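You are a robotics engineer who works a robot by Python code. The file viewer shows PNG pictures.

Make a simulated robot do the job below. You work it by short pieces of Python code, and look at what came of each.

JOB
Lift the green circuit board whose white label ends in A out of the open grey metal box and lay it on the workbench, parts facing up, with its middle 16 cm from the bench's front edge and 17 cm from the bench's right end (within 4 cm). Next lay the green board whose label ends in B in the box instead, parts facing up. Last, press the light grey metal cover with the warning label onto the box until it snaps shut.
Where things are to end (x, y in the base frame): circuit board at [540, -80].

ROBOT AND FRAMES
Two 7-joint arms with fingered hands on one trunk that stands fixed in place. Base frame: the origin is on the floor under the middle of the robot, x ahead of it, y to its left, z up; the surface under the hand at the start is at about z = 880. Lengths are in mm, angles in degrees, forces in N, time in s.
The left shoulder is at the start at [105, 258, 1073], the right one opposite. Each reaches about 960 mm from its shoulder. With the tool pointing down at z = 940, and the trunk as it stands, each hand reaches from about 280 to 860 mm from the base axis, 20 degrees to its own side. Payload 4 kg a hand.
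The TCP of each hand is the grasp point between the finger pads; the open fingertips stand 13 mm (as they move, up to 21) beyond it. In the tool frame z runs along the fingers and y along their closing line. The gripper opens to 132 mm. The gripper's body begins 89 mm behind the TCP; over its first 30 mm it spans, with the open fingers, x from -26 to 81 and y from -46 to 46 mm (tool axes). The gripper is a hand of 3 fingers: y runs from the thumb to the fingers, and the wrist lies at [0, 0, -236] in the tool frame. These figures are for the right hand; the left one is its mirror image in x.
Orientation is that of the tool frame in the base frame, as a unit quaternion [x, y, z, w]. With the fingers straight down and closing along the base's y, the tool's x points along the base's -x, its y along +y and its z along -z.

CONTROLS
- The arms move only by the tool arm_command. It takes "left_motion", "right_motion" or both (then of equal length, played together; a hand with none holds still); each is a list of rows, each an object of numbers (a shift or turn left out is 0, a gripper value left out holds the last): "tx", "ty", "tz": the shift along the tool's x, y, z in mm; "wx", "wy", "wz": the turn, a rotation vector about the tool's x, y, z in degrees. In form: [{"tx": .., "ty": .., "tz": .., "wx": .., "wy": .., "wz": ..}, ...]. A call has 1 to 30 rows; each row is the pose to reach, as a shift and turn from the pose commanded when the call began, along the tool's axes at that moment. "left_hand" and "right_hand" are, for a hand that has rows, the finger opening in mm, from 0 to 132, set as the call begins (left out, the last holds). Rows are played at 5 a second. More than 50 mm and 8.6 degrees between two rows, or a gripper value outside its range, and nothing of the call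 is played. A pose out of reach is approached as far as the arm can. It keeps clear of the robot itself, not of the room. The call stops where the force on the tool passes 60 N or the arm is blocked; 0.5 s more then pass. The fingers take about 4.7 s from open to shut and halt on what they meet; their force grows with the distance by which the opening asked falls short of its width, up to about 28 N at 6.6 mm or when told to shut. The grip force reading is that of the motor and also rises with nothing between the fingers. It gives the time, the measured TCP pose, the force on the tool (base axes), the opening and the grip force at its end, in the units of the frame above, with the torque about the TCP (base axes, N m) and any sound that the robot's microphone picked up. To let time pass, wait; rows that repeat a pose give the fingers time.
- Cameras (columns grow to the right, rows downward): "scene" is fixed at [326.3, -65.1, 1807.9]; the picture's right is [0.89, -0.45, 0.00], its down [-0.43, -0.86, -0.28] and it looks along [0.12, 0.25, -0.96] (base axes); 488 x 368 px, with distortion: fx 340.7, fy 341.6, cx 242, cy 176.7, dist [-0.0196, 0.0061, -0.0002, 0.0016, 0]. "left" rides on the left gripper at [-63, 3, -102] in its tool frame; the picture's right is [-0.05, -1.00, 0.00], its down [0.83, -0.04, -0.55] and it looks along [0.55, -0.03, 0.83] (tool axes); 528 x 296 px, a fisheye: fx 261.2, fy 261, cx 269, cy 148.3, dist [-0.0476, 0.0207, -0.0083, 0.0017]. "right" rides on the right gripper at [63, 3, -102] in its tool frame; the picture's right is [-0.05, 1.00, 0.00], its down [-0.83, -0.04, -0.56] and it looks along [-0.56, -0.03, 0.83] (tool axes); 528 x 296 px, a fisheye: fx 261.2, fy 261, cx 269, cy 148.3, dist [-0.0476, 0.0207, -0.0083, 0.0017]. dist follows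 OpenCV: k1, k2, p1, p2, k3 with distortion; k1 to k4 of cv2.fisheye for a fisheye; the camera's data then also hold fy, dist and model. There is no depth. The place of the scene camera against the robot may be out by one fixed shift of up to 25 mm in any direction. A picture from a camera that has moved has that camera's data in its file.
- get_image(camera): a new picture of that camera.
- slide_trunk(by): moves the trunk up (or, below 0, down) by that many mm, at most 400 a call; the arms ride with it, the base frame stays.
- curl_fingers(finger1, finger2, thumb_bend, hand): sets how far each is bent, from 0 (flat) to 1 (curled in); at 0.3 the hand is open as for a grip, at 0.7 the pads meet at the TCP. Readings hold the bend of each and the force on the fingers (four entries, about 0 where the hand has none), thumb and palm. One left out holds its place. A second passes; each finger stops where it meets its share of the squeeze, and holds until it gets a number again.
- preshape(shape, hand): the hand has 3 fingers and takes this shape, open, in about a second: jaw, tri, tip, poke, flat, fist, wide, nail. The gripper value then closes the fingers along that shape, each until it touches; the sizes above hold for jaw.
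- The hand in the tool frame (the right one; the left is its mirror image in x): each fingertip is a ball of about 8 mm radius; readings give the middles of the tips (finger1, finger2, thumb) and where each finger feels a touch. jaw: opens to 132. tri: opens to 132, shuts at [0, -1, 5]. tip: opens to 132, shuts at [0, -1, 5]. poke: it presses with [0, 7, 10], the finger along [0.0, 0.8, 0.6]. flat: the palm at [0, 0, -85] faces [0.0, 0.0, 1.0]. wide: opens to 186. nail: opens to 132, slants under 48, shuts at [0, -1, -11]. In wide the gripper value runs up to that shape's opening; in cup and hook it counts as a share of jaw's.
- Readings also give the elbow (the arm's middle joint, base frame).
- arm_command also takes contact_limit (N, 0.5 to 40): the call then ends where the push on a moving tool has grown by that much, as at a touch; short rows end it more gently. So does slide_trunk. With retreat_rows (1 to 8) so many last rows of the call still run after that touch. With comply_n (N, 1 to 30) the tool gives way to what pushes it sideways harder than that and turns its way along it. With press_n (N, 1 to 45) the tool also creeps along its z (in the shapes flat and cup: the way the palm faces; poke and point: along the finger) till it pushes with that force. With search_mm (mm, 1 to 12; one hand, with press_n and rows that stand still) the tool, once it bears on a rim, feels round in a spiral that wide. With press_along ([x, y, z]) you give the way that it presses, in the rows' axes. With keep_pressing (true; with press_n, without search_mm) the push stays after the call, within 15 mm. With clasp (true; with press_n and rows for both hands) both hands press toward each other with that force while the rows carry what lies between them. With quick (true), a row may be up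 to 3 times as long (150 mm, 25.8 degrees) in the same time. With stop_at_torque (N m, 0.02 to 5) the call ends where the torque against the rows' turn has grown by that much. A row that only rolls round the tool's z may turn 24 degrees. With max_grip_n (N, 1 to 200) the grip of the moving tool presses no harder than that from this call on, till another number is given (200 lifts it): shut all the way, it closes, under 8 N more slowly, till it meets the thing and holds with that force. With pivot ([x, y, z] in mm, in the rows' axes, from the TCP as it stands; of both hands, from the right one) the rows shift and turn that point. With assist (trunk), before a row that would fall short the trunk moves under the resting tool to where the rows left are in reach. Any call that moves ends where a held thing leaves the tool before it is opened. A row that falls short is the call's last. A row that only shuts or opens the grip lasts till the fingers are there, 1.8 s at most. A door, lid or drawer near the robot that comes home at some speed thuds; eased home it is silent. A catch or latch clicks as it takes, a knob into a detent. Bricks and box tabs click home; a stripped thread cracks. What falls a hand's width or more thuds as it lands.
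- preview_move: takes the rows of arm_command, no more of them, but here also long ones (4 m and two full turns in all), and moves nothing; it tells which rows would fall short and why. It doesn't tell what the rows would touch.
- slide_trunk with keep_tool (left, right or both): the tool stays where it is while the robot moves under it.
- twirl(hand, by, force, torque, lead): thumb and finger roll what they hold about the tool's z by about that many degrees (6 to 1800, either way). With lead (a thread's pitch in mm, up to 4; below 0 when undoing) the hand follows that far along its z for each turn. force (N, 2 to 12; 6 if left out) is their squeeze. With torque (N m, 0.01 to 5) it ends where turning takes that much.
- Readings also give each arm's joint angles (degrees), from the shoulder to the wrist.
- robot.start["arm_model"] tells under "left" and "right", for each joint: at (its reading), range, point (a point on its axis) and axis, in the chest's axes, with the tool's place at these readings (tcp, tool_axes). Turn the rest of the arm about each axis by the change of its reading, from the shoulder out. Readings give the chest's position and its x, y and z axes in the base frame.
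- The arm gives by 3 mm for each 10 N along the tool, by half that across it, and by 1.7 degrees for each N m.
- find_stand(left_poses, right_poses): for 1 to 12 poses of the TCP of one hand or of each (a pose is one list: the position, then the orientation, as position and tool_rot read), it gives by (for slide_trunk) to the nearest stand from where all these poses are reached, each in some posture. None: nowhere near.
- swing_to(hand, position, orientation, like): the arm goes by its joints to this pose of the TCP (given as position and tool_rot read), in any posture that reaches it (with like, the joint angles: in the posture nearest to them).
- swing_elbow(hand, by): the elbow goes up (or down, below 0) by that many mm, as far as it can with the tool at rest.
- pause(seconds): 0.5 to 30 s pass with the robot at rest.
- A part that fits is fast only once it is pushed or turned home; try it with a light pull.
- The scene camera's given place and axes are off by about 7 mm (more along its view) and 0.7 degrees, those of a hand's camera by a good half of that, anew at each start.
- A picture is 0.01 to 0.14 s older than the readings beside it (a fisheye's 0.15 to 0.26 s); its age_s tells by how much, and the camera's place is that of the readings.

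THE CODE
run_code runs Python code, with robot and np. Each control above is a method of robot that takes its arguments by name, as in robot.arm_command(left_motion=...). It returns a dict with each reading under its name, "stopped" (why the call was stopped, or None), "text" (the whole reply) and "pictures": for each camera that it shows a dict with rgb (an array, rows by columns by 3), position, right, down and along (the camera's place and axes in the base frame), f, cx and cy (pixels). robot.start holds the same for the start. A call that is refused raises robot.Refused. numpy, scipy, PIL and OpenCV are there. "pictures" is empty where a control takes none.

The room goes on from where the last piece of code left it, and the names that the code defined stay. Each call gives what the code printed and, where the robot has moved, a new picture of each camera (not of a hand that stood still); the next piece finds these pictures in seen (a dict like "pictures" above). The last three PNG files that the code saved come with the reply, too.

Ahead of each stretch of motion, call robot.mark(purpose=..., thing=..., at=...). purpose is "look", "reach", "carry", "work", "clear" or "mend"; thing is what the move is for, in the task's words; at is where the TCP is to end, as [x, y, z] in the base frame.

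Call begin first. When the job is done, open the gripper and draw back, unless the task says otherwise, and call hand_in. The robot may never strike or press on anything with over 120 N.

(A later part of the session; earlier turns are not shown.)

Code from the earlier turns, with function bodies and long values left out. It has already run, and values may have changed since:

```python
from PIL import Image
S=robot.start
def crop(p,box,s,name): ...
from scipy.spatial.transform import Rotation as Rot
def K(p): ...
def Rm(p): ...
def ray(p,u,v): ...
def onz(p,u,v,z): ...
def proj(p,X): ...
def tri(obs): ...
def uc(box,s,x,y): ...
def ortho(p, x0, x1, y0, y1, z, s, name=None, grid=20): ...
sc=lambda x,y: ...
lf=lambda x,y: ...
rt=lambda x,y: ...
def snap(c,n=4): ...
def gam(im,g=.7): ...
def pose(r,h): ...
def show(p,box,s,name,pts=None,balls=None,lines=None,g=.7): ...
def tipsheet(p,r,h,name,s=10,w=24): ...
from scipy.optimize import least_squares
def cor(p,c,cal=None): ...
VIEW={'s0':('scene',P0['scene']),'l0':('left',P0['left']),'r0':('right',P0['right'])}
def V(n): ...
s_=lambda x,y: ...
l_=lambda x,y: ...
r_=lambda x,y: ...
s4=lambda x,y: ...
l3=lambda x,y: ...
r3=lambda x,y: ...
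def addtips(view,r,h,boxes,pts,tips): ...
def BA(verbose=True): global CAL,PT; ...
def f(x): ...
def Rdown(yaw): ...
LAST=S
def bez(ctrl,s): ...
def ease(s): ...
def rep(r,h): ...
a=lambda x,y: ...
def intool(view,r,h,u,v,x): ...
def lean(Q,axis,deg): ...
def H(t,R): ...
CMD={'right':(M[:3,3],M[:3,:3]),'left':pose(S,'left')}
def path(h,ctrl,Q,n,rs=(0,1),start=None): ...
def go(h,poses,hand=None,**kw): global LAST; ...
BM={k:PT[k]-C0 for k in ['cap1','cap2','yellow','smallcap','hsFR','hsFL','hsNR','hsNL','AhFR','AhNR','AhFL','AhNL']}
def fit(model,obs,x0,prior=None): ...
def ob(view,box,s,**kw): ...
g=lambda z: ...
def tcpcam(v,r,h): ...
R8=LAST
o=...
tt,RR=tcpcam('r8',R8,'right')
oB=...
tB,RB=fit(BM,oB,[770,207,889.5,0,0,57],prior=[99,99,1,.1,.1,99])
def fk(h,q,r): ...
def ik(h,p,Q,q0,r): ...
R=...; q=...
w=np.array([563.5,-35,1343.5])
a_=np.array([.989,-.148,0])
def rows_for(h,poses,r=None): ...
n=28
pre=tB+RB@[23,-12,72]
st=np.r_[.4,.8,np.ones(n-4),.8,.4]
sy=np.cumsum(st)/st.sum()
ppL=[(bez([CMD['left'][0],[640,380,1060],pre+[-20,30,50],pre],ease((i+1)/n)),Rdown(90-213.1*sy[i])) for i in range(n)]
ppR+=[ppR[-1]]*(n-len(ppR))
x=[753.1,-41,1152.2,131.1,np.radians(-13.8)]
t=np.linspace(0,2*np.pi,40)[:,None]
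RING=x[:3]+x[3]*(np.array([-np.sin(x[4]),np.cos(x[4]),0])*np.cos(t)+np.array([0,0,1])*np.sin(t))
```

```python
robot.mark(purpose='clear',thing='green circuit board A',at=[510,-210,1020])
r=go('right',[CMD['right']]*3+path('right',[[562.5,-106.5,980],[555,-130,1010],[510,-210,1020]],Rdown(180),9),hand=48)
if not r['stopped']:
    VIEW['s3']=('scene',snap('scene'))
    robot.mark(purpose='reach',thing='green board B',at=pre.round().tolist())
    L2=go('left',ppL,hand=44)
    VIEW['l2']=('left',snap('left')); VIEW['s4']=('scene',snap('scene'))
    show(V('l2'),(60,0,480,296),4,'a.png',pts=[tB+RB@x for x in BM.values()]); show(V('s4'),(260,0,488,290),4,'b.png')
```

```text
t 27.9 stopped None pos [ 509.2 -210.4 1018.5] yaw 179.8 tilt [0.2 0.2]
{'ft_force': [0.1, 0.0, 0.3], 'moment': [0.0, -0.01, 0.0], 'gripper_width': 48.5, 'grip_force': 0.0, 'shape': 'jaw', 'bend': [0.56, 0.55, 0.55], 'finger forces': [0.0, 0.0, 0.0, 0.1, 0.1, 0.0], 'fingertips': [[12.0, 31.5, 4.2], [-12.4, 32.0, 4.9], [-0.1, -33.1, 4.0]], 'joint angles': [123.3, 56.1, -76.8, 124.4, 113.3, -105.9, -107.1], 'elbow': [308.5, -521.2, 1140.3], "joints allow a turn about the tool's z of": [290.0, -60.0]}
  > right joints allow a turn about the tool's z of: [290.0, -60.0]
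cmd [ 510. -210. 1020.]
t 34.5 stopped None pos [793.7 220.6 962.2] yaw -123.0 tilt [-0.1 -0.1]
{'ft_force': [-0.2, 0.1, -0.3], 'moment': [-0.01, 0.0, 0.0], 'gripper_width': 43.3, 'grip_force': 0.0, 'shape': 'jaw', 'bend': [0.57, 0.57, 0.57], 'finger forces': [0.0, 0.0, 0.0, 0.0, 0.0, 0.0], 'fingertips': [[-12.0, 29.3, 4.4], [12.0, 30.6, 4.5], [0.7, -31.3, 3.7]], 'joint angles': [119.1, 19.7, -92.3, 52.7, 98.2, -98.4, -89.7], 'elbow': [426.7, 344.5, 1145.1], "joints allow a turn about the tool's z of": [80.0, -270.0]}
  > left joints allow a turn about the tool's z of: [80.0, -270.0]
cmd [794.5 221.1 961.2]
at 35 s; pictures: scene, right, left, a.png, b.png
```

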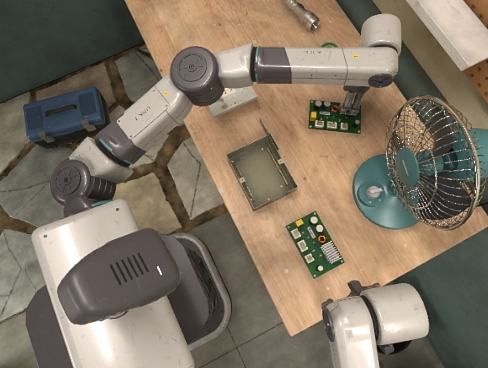

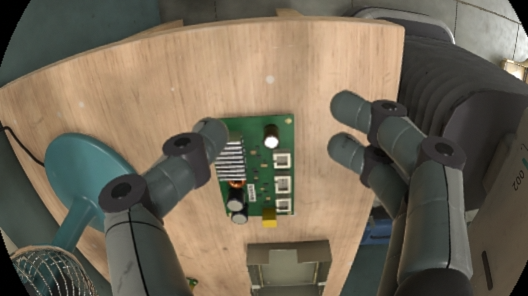

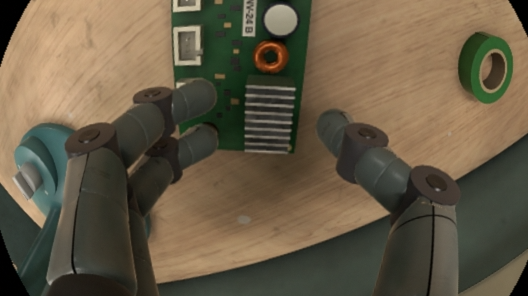

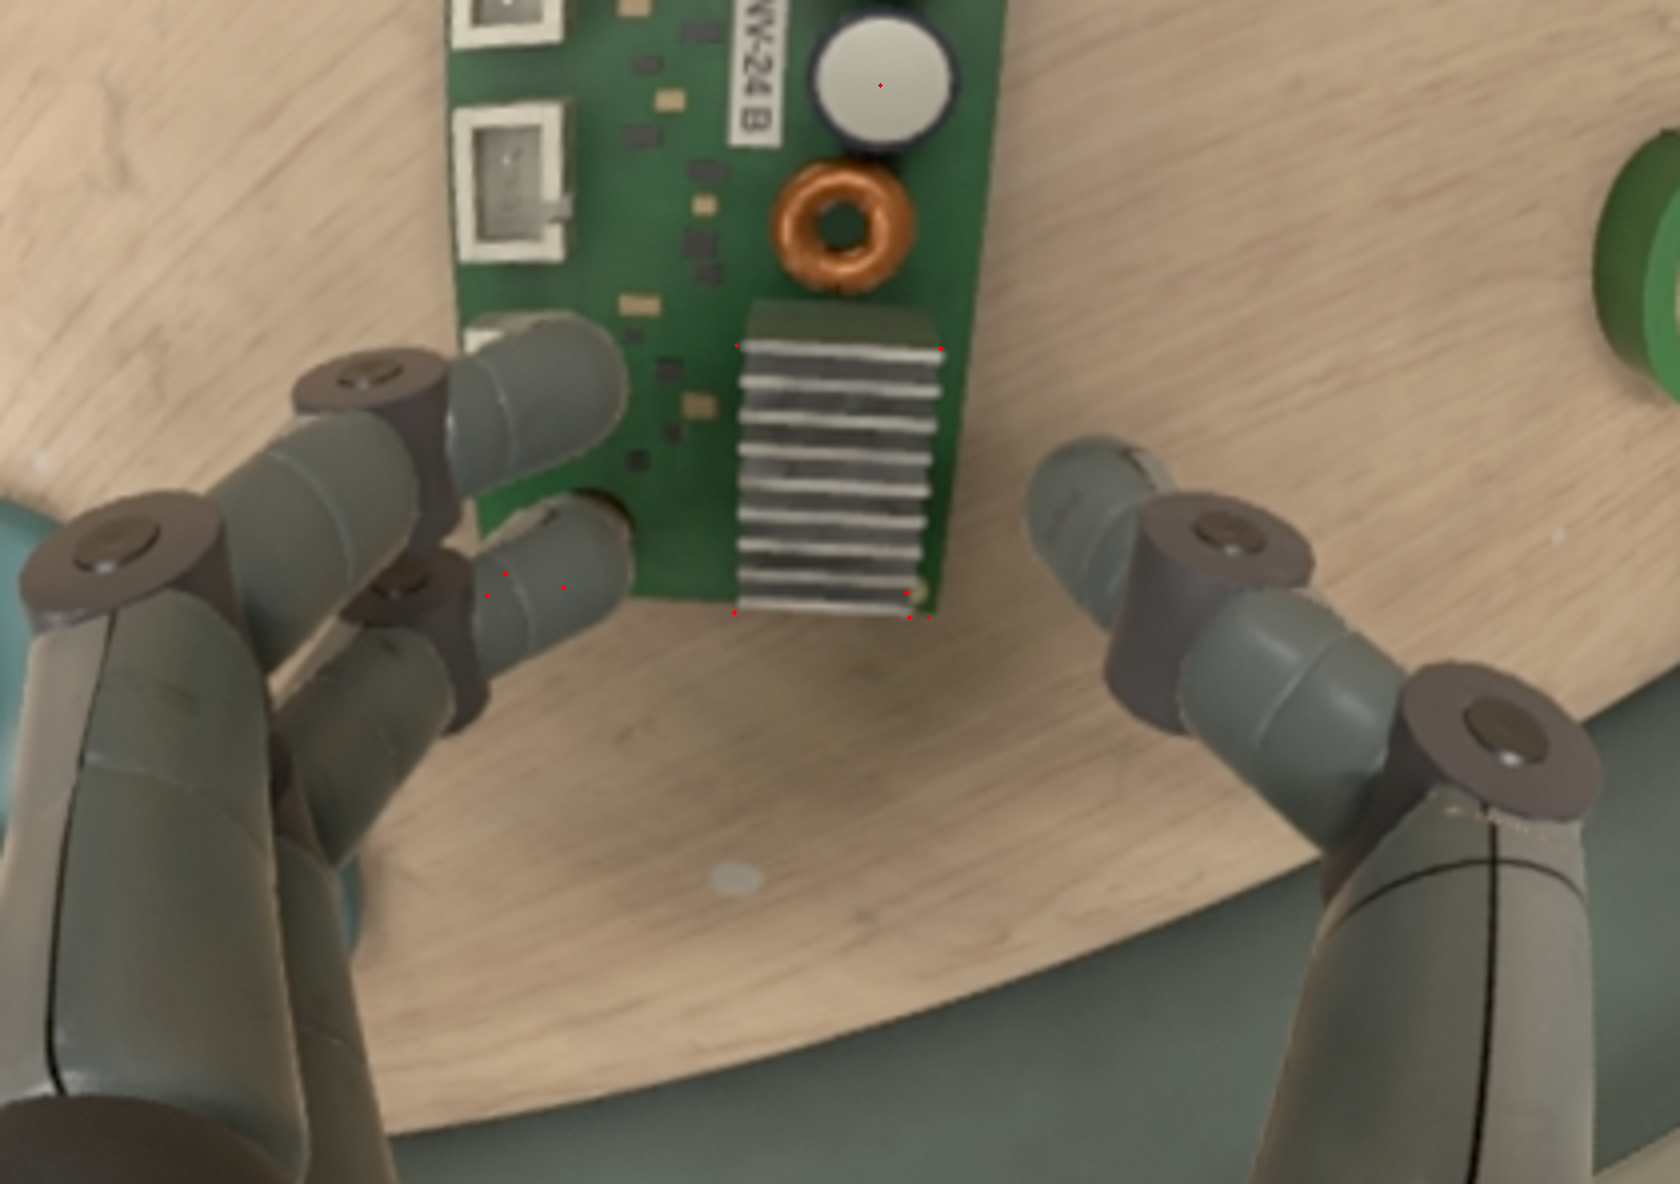

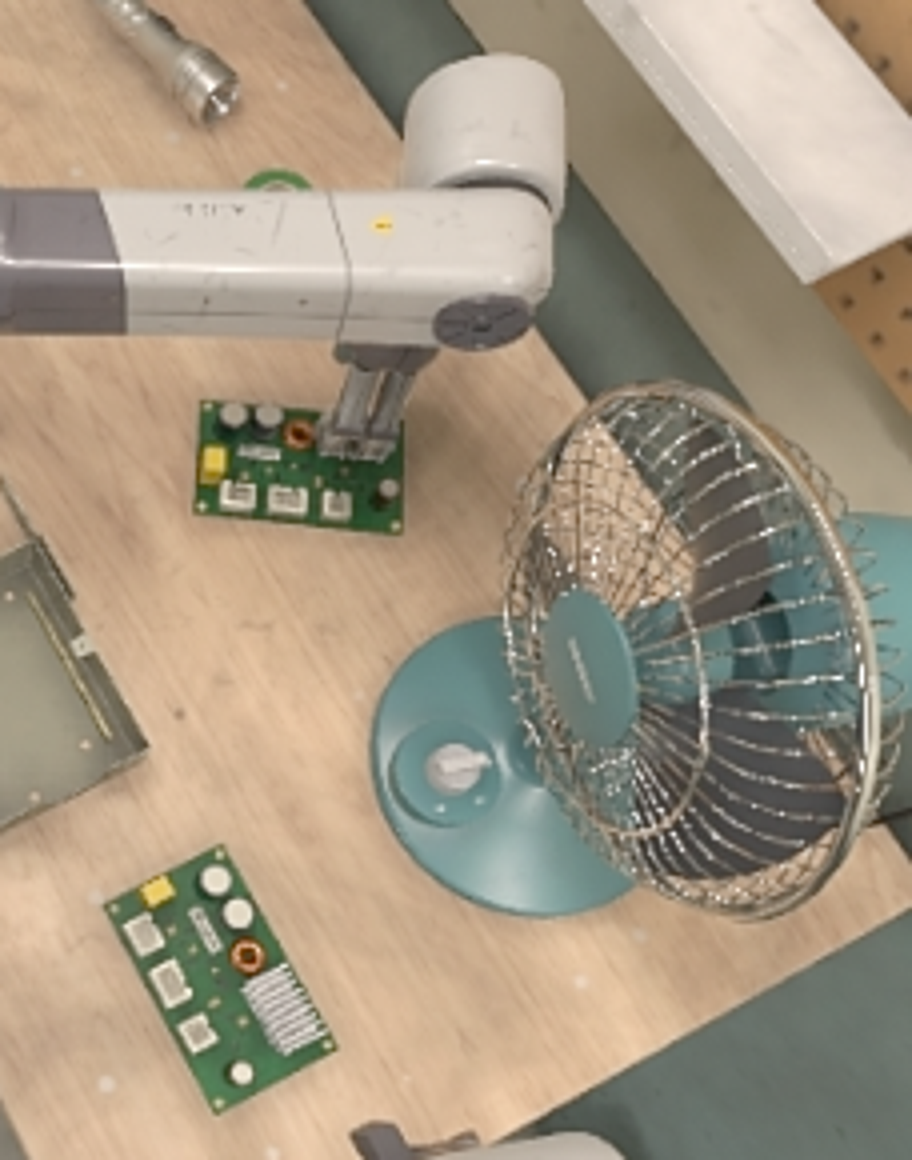

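```python
oB2=ob('l2',(60,0),4,cap2=(884,80),hsFL=(945,350),hsNL=(741,339),hsFR=(912,615),hsNR=(737,609),eFR=(937,615),AhFR=(914,590))
tB,RB=fit(BM,oB+oB2*2,[770,207,889.3,0,0,57],prior=[99,99,1,.1,.1,99])
tt,RR=tcpcam('l2',L2,'left'); print(tt)
show(V('l2'),(60,0,480,296),3,'b.png',balls=[tt+RR@np.array(x) for x in [[-12,29.8,5],[12,29.8,5],[0,-30.7,4]]])
QB=RB@lean(Rdown(180),[0,1,0],-2); g=lambda z:tB+RB@[22.8,-27.5,z]
robot.mark(purpose='reach',thing='green board B',at=g(15).round().tolist())
L3=go('left',path('left',[g(55),g(42),g(15)],QB,10,rs=(0,.6)),contact_limit=3)
VIEW['l3']=('left',snap('left'))
show(V('l3'),(60,0,480,296),3,'a.png',pts=[tB+RB@x for x in BM.values()])
```

```text
[771.9 209.3 889.1   0.1  -0.1  57.1] res [0.3 0.2 0.3 0.3 0.5 0.5 0.3 0.1 0.7 0.8 0.4 1.3 0.9 0.5 0.7 0.9 0.7 0.4 1.3 0.9 0.5 0.7 0.9 0.7]
[793.5 219.6 962. ]
t 37.5 stopped None pos [805.9 211.9 904.4] yaw -123.1 tilt [0.8 1.8]
{'ft_force': [-0.1, -0.5, 0.1], 'moment': [-0.02, 0.03, -0.04], 'gripper_width': 43.3, 'grip_force': 0.0, 'shape': 'jaw', 'bend': [0.57, 0.57, 0.57], 'finger forces': [0.0, 0.0, 0.0, 0.1, 0.0, 0.0], 'fingertips': [[-12.0, 29.3, 4.4], [12.0, 30.6, 4.5], [0.7, -31.3, 3.7]], 'joint angles': [115.3, 18.2, -95.3, 52.4, 96.0, -93.0, -89.2], 'elbow': [434.8, 333.1, 1123.0], "joints allow a turn about the tool's z of": [80.0, -260.0]}
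  > left joints allow a turn about the tool's z of: [80.0, -260.0]
cmd [807.4 213.4 904.2]
at 37 s; pictures: scene, left, b.png, a.png
```

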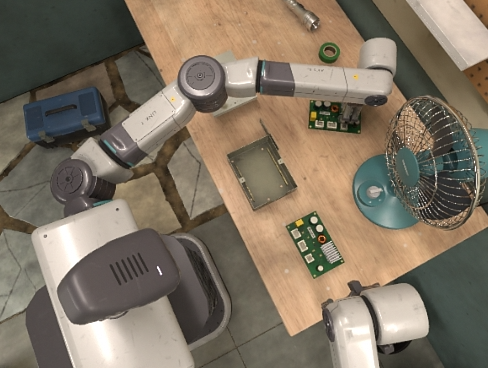

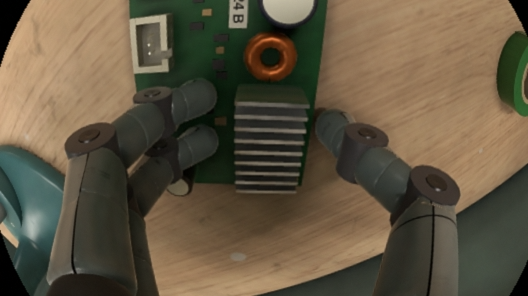

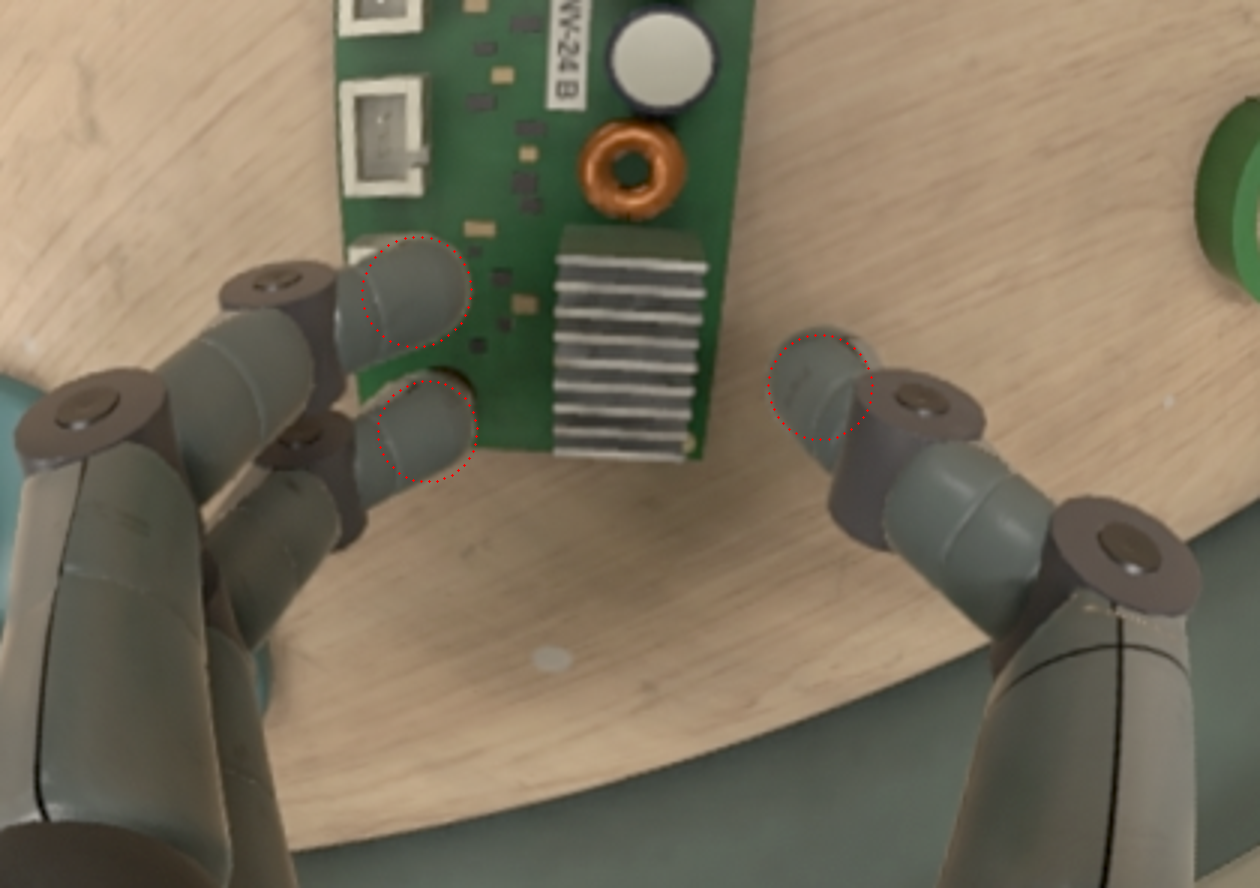

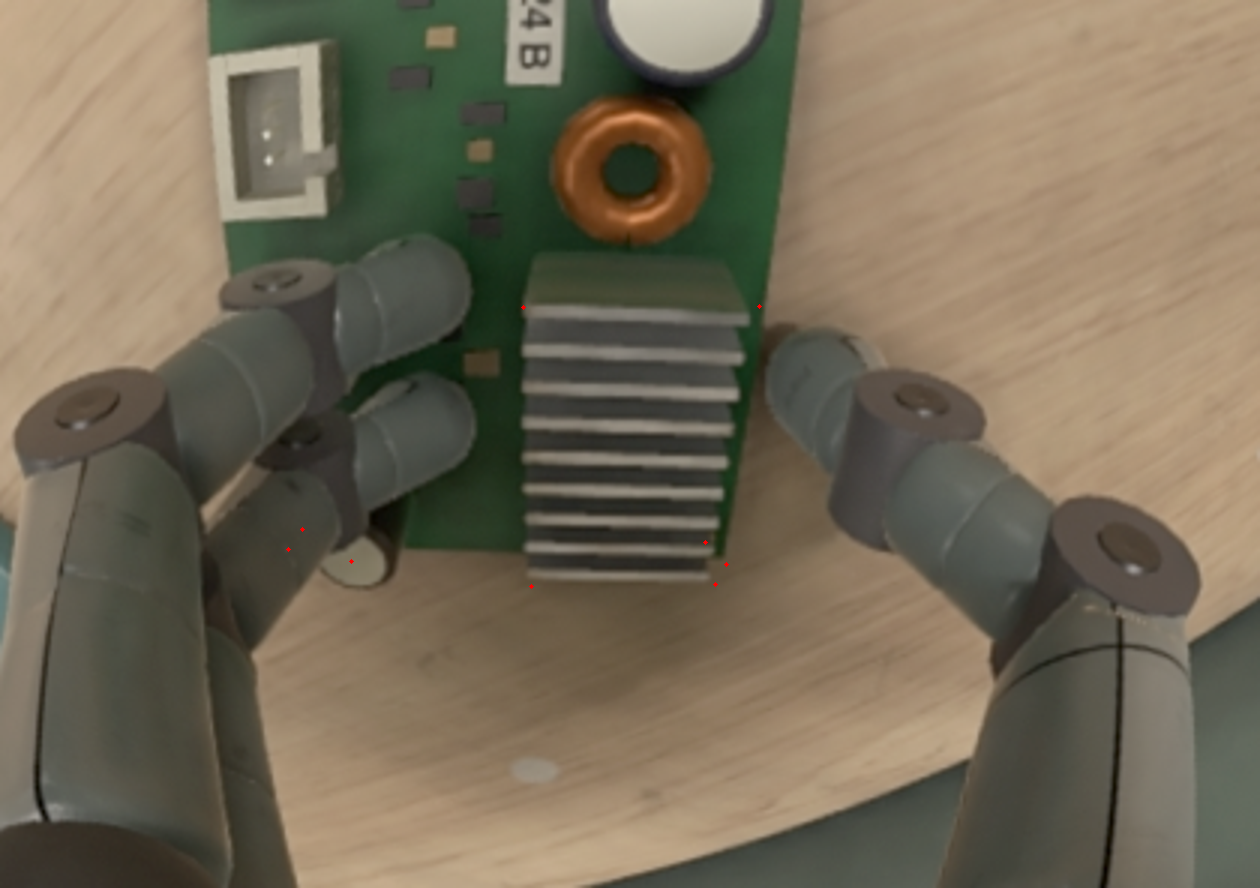

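```python
robot.mark(purpose='reach',thing='green board B',at=CMD['left'][0].round().tolist())
L4=go('left',[CMD['left']]*5,hand=0)
VIEW['l4']=('left',snap('left'))
Qe=lean(lean(Rdown(180),[0,1,0],-1.5),[1,0,0],1.0)
GB=np.array([22.8,-27.5,15])
pp=path('left',[[807,213,975],[760,190,975],[560,125,978],[521,122.5,962]],Qe,20,rs=(.1,.85))
cs=np.array([[x,y,-9] for x in(-45,45) for y in(-75,75)])
info=[((p+(cs-GB)@(Q@Rdown(180).T).T).min(0)[[0,2]]).round().tolist() for p,Q in pp]; print(info)
if 20<L4['left_gripper_width']<32 and all(x>595 or z>934 for x,z in info):
    robot.mark(purpose='carry',thing='green board B',at=[521,122,906])
    L5=go('left',pp)
    VIEW['l5']=('left',snap('left'));VIEW['r9']=('right',snap('right'))
    bp=[PT[k] for k in PT if k[:2] in('ta','cF','cN')]
    show(V('l4'),(60,0,480,296),3,'a.png');show(V('l5'),(60,0,480,296),3,'b.png',pts=bp);show(V('r9'),(200,200,380,296),6,'c.png',pts=bp)
```

```text
t 39.5 stopped None pos [806.  212.1 904.8] yaw -123.1 tilt [0.8 1.8]
{'ft_force': [-0.9, -0.2, 0.9], 'mean force': [0.06, -0.03, 0.03], 'moment': [-0.03, -0.01, -0.02], 'gripper_width': 25.6, 'grip_force': 27.3, 'shape': 'jaw', 'bend': [0.63, 0.63, 0.62], 'finger forces': [13.2, 13.2, 0.0, 0.0, 26.3, 0.0], 'fingertips': [[-12.1, 20.1, 4.4], [11.3, 20.4, 5.2], [0.0, -21.0, 3.7]], 'touch': [[-12.2, 14.9, 5.2], [12.0, 15.3, 4.8], [-0.1, -14.5, 3.6]], 'joint angles': [115.3, 18.1, -95.3, 52.2, 96.0, -93.0, -89.3], 'elbow': [434.8, 333.1, 1123.0], "joints allow a turn about the tool's z of": [80.0, -260.0]}
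  > left joints allow a turn about the tool's z of: [80.0, -260.0]
cmd [807.4 213.4 904.2]
[[685.0, 885.0], [684.0, 894.0], [681.0, 903.0], [677.0, 912.0], [671.0, 920.0], [663.0, 927.0], [652.0, 933.0], [638.0, 938.0], [622.0, 941.0], [604.0, 944.0], [584.0, 945.0], [563.0, 946.0], [543.0, 946.0], [525.0, 945.0], [509.0, 944.0], [495.0, 943.0], [480.0, 941.0], [467.0, 939.0], [459.0, 937.0], [454.0, 935.0]]
t 44.4 stopped None pos [518.6 121.1 963.7] yaw 179.8 tilt [1.5 1.1]
{'ft_force': [0.7, 0.5, -1.8], 'moment': [-0.03, -0.03, 0.04], 'gripper_width': 25.7, 'grip_force': 27.7, 'shape': 'jaw', 'bend': [0.63, 0.63, 0.62], 'finger forces': [12.6, 13.5, 0.0, 0.0, 25.9, 0.0], 'fingertips': [[-12.1, 20.1, 4.4], [11.3, 20.4, 5.2], [0.5, -21.7, 3.0]], 'touch': [[-11.1, 15.2, 5.4], [12.5, 14.6, 5.6], [-0.4, -15.7, 2.4]], 'joint angles': [124.6, 43.5, -87.1, 124.2, 107.5, -96.0, -98.5], 'elbow': [355.9, 470.7, 1161.4], "joints allow a turn about the tool's z of": [70.0, -290.0]}
  > left joints allow a turn about the tool's z of: [70.0, -290.0]
cmd [521.  122.5 962. ]
at 44 s; pictures: scene, left, a.png, b.png, c.png
```

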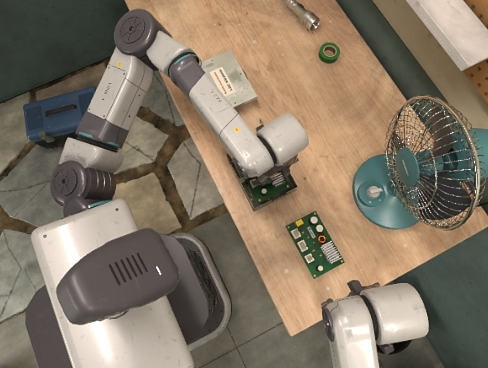

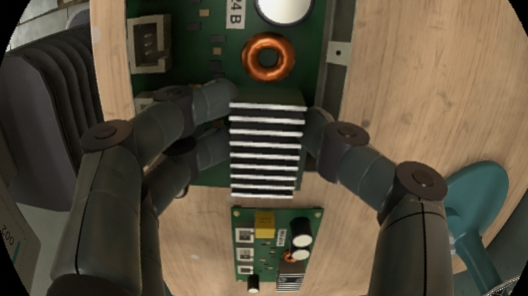

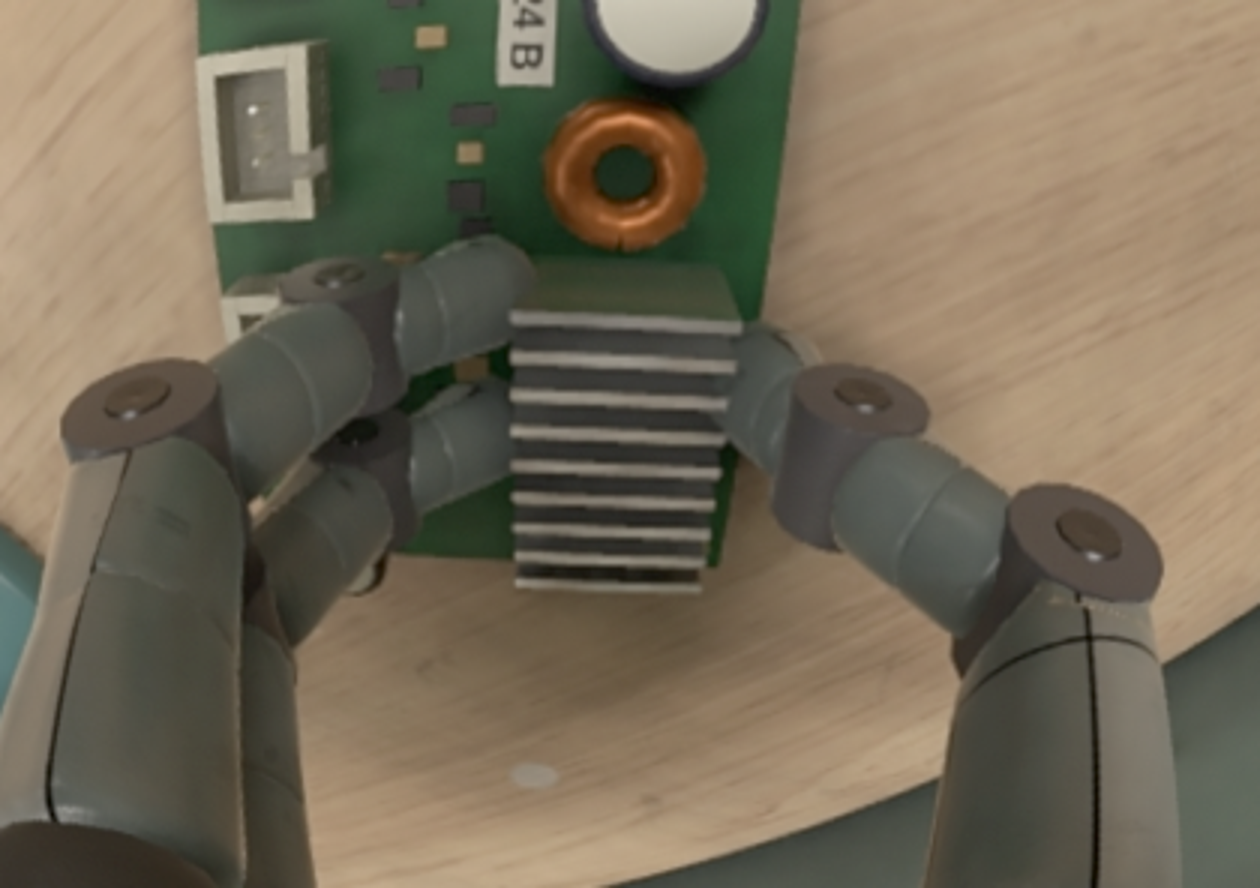

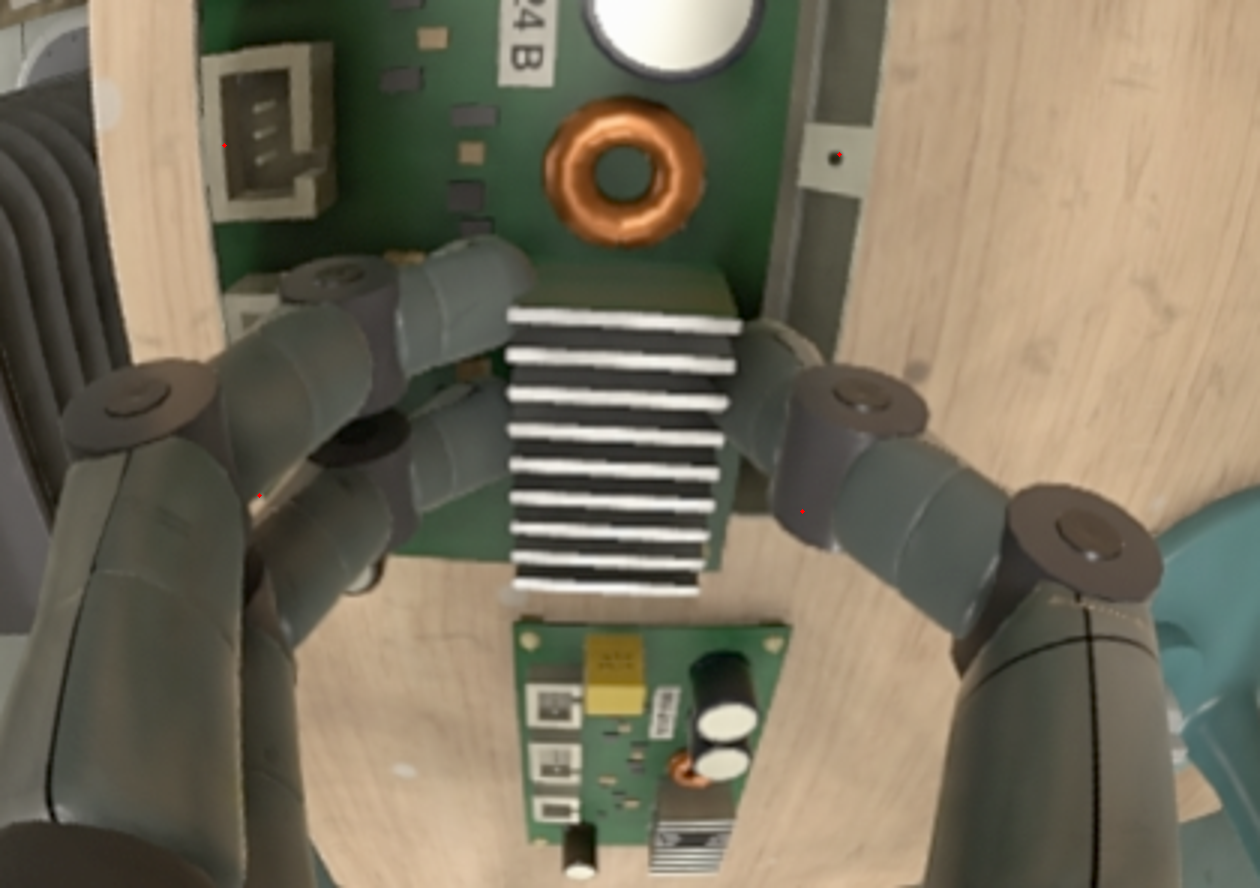

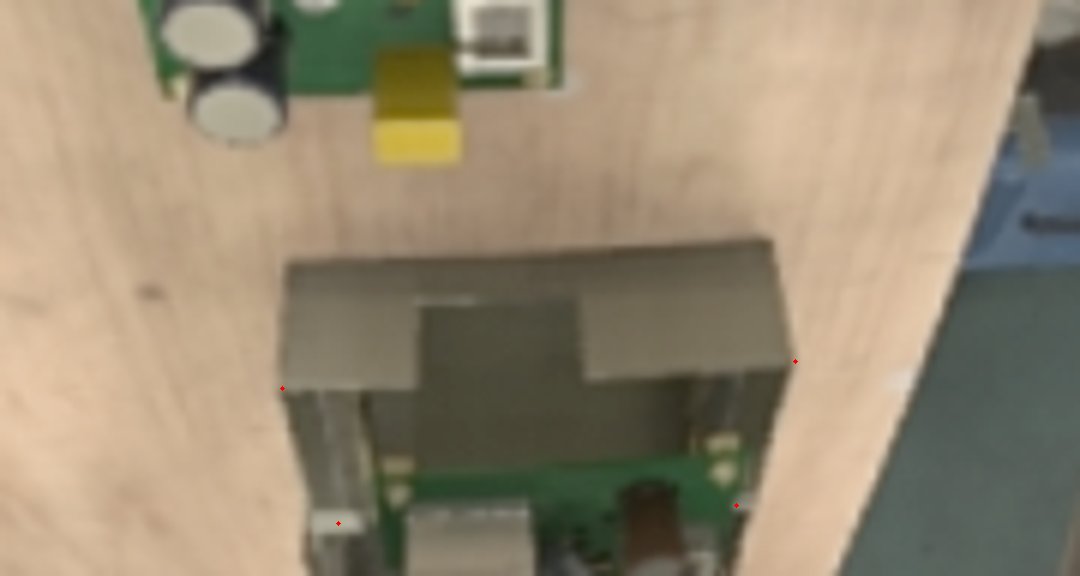

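```python
# board-fixed points from the two views of B at rest
f2=dict(lab1=(729,144),lab2=(780,147),t1=(670,101),t2=(705,205),con1=(459,261),con2=(564,262),con3=(452,108),con4=(557,104),bFL=(945,350),bNL=(741,339),bFR=(912,615),bNR=(737,609),beFR=(937,615))
f3=dict(lab1=(507,83),lab2=(560,86),t1=(441,37),t2=(480,151),con1=(220,221),con2=(328,216),con3=(209,57),con4=(319,46),bFL=(749,313),bNL=(524,306),bFR=(709,580),bNR=(528,578),beFR=(729,558))
f5=dict(lab1=(499,84),lab2=(553,87),t1=(432,38),t2=(471,153),con1=(213,220),con2=(318,218),con3=(201,56),con4=(308,46),bFL=(741,321),bNL=(508,309),bFR=(699,596),bNR=(514,589),beFR=(723,570))
for k in f2:
    z={'l':0,'t':.8,'c':None,'b':20.5}[k[0]]
    if k=='beFR': z=0
    X,e=tri([(V('l2'),)+uc((60,0),4,*f2[k]),(V('l3'),)+uc((60,0),3,*f3[k])])
    X2=X if z is None else onz(V('l3'),*uc((60,0),3,*f3[k]),tB[2]+z-.5)
    BM[k]=RB.T@(X2-tB); print(k,RB.T@(X-tB),BM[k])
t,R=fit(BM,ob('l5',(60,0),3,**f5),[499,150,947,0,0,0])
t,R=fit(BM,ob('l5',(60,0),3,**f5)+ob('r9',(200,200),6,AhFR=(399,493),AhNR=(723,471)),[499,150,947,0,0,0])
print('tab',onz(V('l5'),*uc((60,0),3,835,159),923),PT['tabfar'],'wall',[onz(V('l5'),*uc((60,0),3,*p),923) for p in[(888,5),(838,355)]])
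print('thumb joint',[intool('l5',L5,'left',*uc((60,0),3,*p),-10) for p in [(860,395),(928,415)]])
```

```text
lab1 [  1.2  12.7 -18.1] [ 2.9 14.8 -0.5]
lab2 [  9.8  10.9 -28. ] [10.6 14.4 -0.5]
t1 [ -8.5  21.6 -10.2] [-6.6 22.1  0.3]
t2 [-0.7  4.9  0.7] [-0.8  4.5  0.3]
con1 [-42.8  -3.8   4. ] [-42.8  -3.8   4. ]
con2 [-24.   -4.2   3.9] [-24.   -4.2   3.9]
con3 [-45.   22.6  -1.8] [-45.   22.6  -1.8]
con4 [-27.4  21.8  -6.1] [-27.4  21.8  -6.1]
bFL [ 39.3 -15.   12. ] [ 37.2 -12.   19.9]
bNL [ 7.9 -9.4 26.3] [  7.5 -12.1  20. ]
bFR [ 38.5 -64.2  15.6] [ 37.3 -60.2  19.9]
bNR [  6.9 -64.8  15.3] [  7.3 -60.3  20. ]
beFR [ 46.9 -79.2  -6.8] [ 45.4 -73.5  -0.6]
[494.5 147.3 949.6   0.2  -1.1  -0.2] res [0.4 0.5 0.3 0.3 1.  0.3 0.5 1.4 0.3 0.8 0.6 0.4 0.6]
[494.5 147.3 949.6   0.4  -1.2  -0.2] res [0.4 0.5 0.3 0.3 0.9 0.3 0.5 1.4 0.4 0.9 0.8 0.6 0.4 0.8 0.6]
tab [555.8 149.2 923. ] [556.5 150.3 922.9] wall [array([562.3, 180.3, 923. ]), array([563. , 108.7, 923. ])]
thumb joint [array([-10. , -27.3, -16. ]), array([-10. , -35.5, -19.9])]
at 44 s; pictures: none, as the robot has not moved
```

```python
t0,Q=CMD['left']; xy=t0[:2]+[2.7,1.7]; Q=lean(Q,[0,0,1],.2)
robot.mark(purpose='carry',thing='green board B',at=[522,123,904])
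pp=path('left',[np.r_[xy,955],np.r_[xy,945],np.r_[xy,909]],Q,10)+[(np.r_[xy,z],Q) for z in (907,905.5,904,902.5,901.5)]
L6=go('left',pp,contact_limit=3.5)
VIEW['l6']=('left',snap('left'));VIEW['r10']=('right',snap('right'))
show(V('l6'),(60,0,480,296),3,'b.png',pts=bp);show(V('r10'),(200,200,380,296),6,'c.png',pts=bp)
print(tcpcam('l5',L5,'left')[0],tcpcam('l6',L6,'left')[0])
```

```text
t 48.4 stopped stopped in row 15 (left hand): the force on the tool changed by as much as was asked; the commanded pose now lies on the row's line, as far along as the tool got pos [520.6 122.6 906.9] yaw -179.7 tilt [1.5 1.1]
{'ft_force': [-0.3, -0.4, -0.4], 'moment': [-0.05, 0.0, -0.03], 'gripper_width': 25.8, 'grip_force': 28.0, 'shape': 'jaw', 'bend': [0.63, 0.63, 0.62], 'finger forces': [14.2, 14.0, 0.0, 0.0, 28.9, 0.0], 'fingertips': [[-12.1, 20.1, 4.4], [11.3, 20.4, 5.2], [0.5, -21.7, 3.0]], 'touch': [[-12.0, 14.9, 5.6], [11.9, 14.7, 5.4], [0.4, -14.7, 3.4]], 'joint angles': [120.1, 44.5, -91.5, 126.4, 100.6, -91.5, -97.8], 'elbow': [361.3, 472.5, 1134.2], "joints allow a turn about the tool's z of": [70.0, -270.0]}
  > left joints allow a turn about the tool's z of: [70.0, -270.0]
  > stopped in row 15 (left hand): the force on the tool changed by as much as was asked; the commanded pose now lies on the row's line, as far along as the tool got
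cmd [520.6 122.6 906.9]
[516.5 121.  963.8] [521.3 124.  906.7]
at 48 s; pictures: scene, left, b.png, c.png
```

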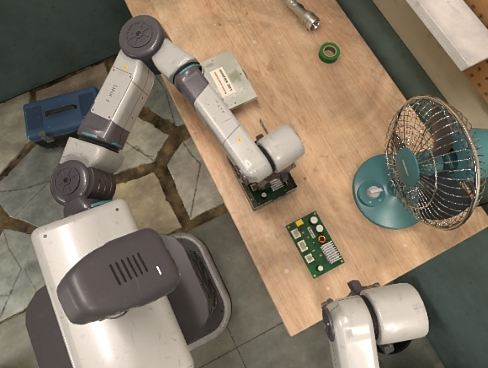

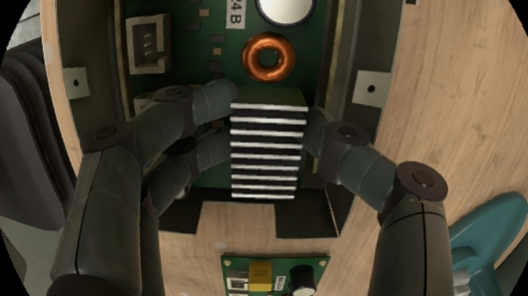

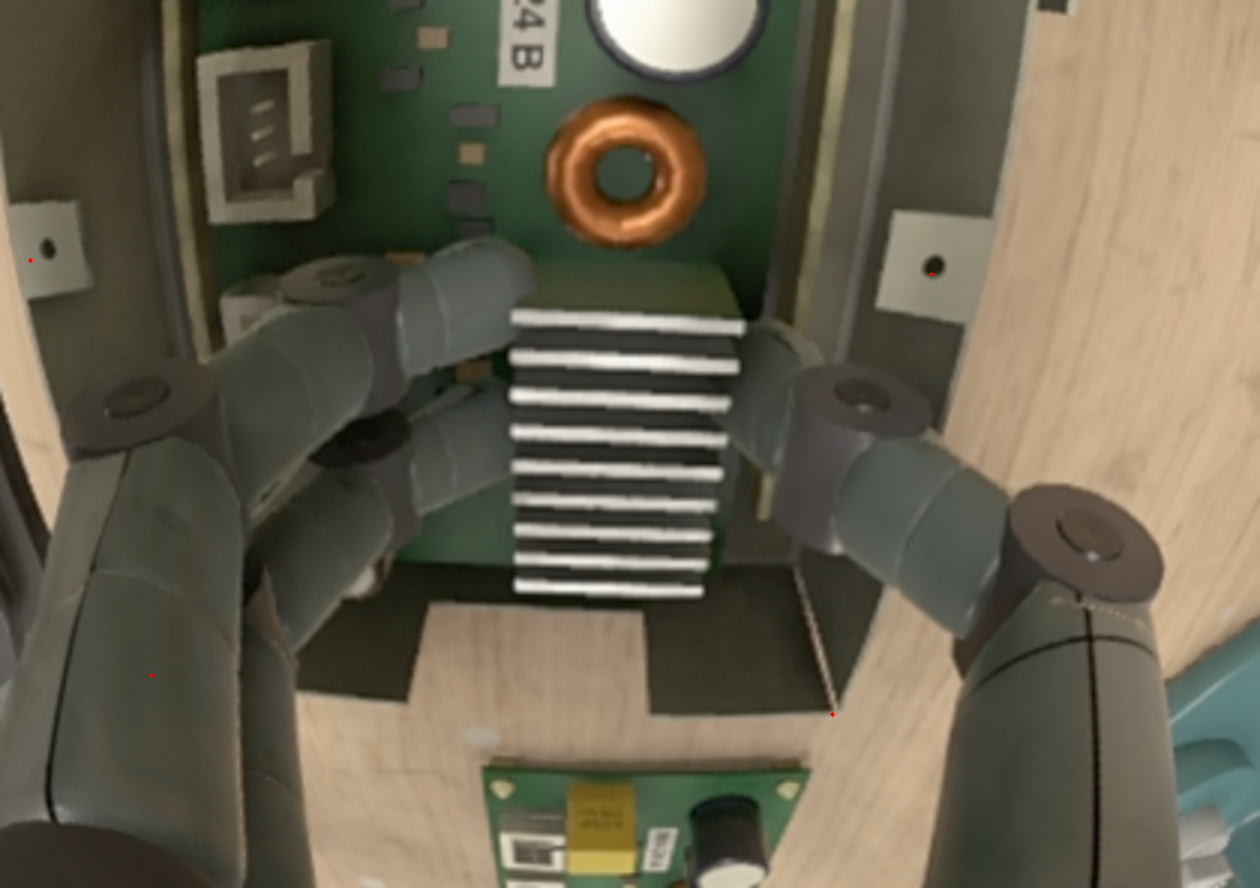

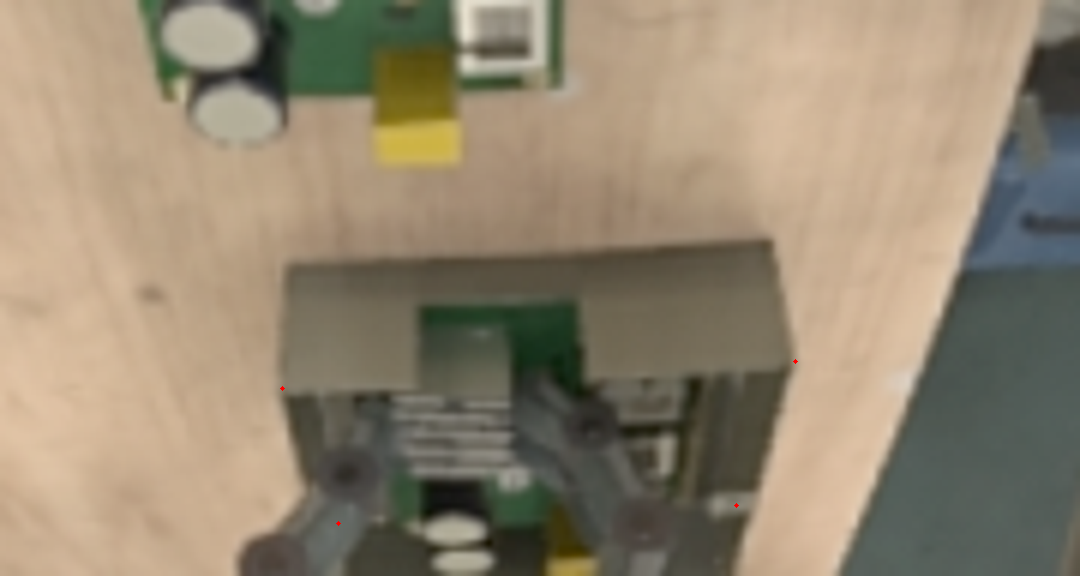

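```python
def ony(p,u,v,y):
    o,d=ray(p,u,v); return o+d*(y-o[1])/d[1]
print('skirt',[ony(V('r1'),*a(*p)[1:],345.2) for p in [(691,1136),(692,1104),(1126,1113),(1120,1084)]])
print('skirt r0',[ony(V('r0'),*r_(*p)[1:],345.2) for p in [(900,432),(880,418)]])
for n,p,x in [('thumb dist',(368,437),0),('thumb mid',(347,577),0),('f dist',(1323,334),12),('f mid',(1385,462),12)]:
    print(n,intool('r0',S,'right',*r3(*p)[1:],x+10.5))
show(V('s3'),(175,35,275,130),10,'a.png')
show(V('r2'),(200,230,380,296),7,'b.png'); 
im1=show(V('r1'),(200,230,380,296),7,None);im2=show(V('r6'),(200,230,380,296),7,None);Image.fromarray(np.vstack([im1,im2])).save('b.png')
im1=show(V('r0'),(478,0,528,100),8,None);im2=show(V('l0'),(210,50,310,150),8,None);Image.fromarray(np.hstack([im1,im2])).save('c.png')
```

```text
skirt [array([585.4, 345.2, 936.1]), array([585.9, 345.2, 924.2]), array([451.8, 345.2, 935.5]), array([452. , 345.2, 924.6])]
skirt r0 [array([586.7, 345.2, 936.2]), array([586.3, 345.2, 925.5])]
thumb dist [ 10.5 -71.  -17.5]
thumb mid [ 10.5 -58.2 -48.2]
f dist [ 22.5  66.9 -22.1]
f mid [ 22.5  56.1 -51.9]
at 48 s; pictures: a.png, b.png, c.png
```

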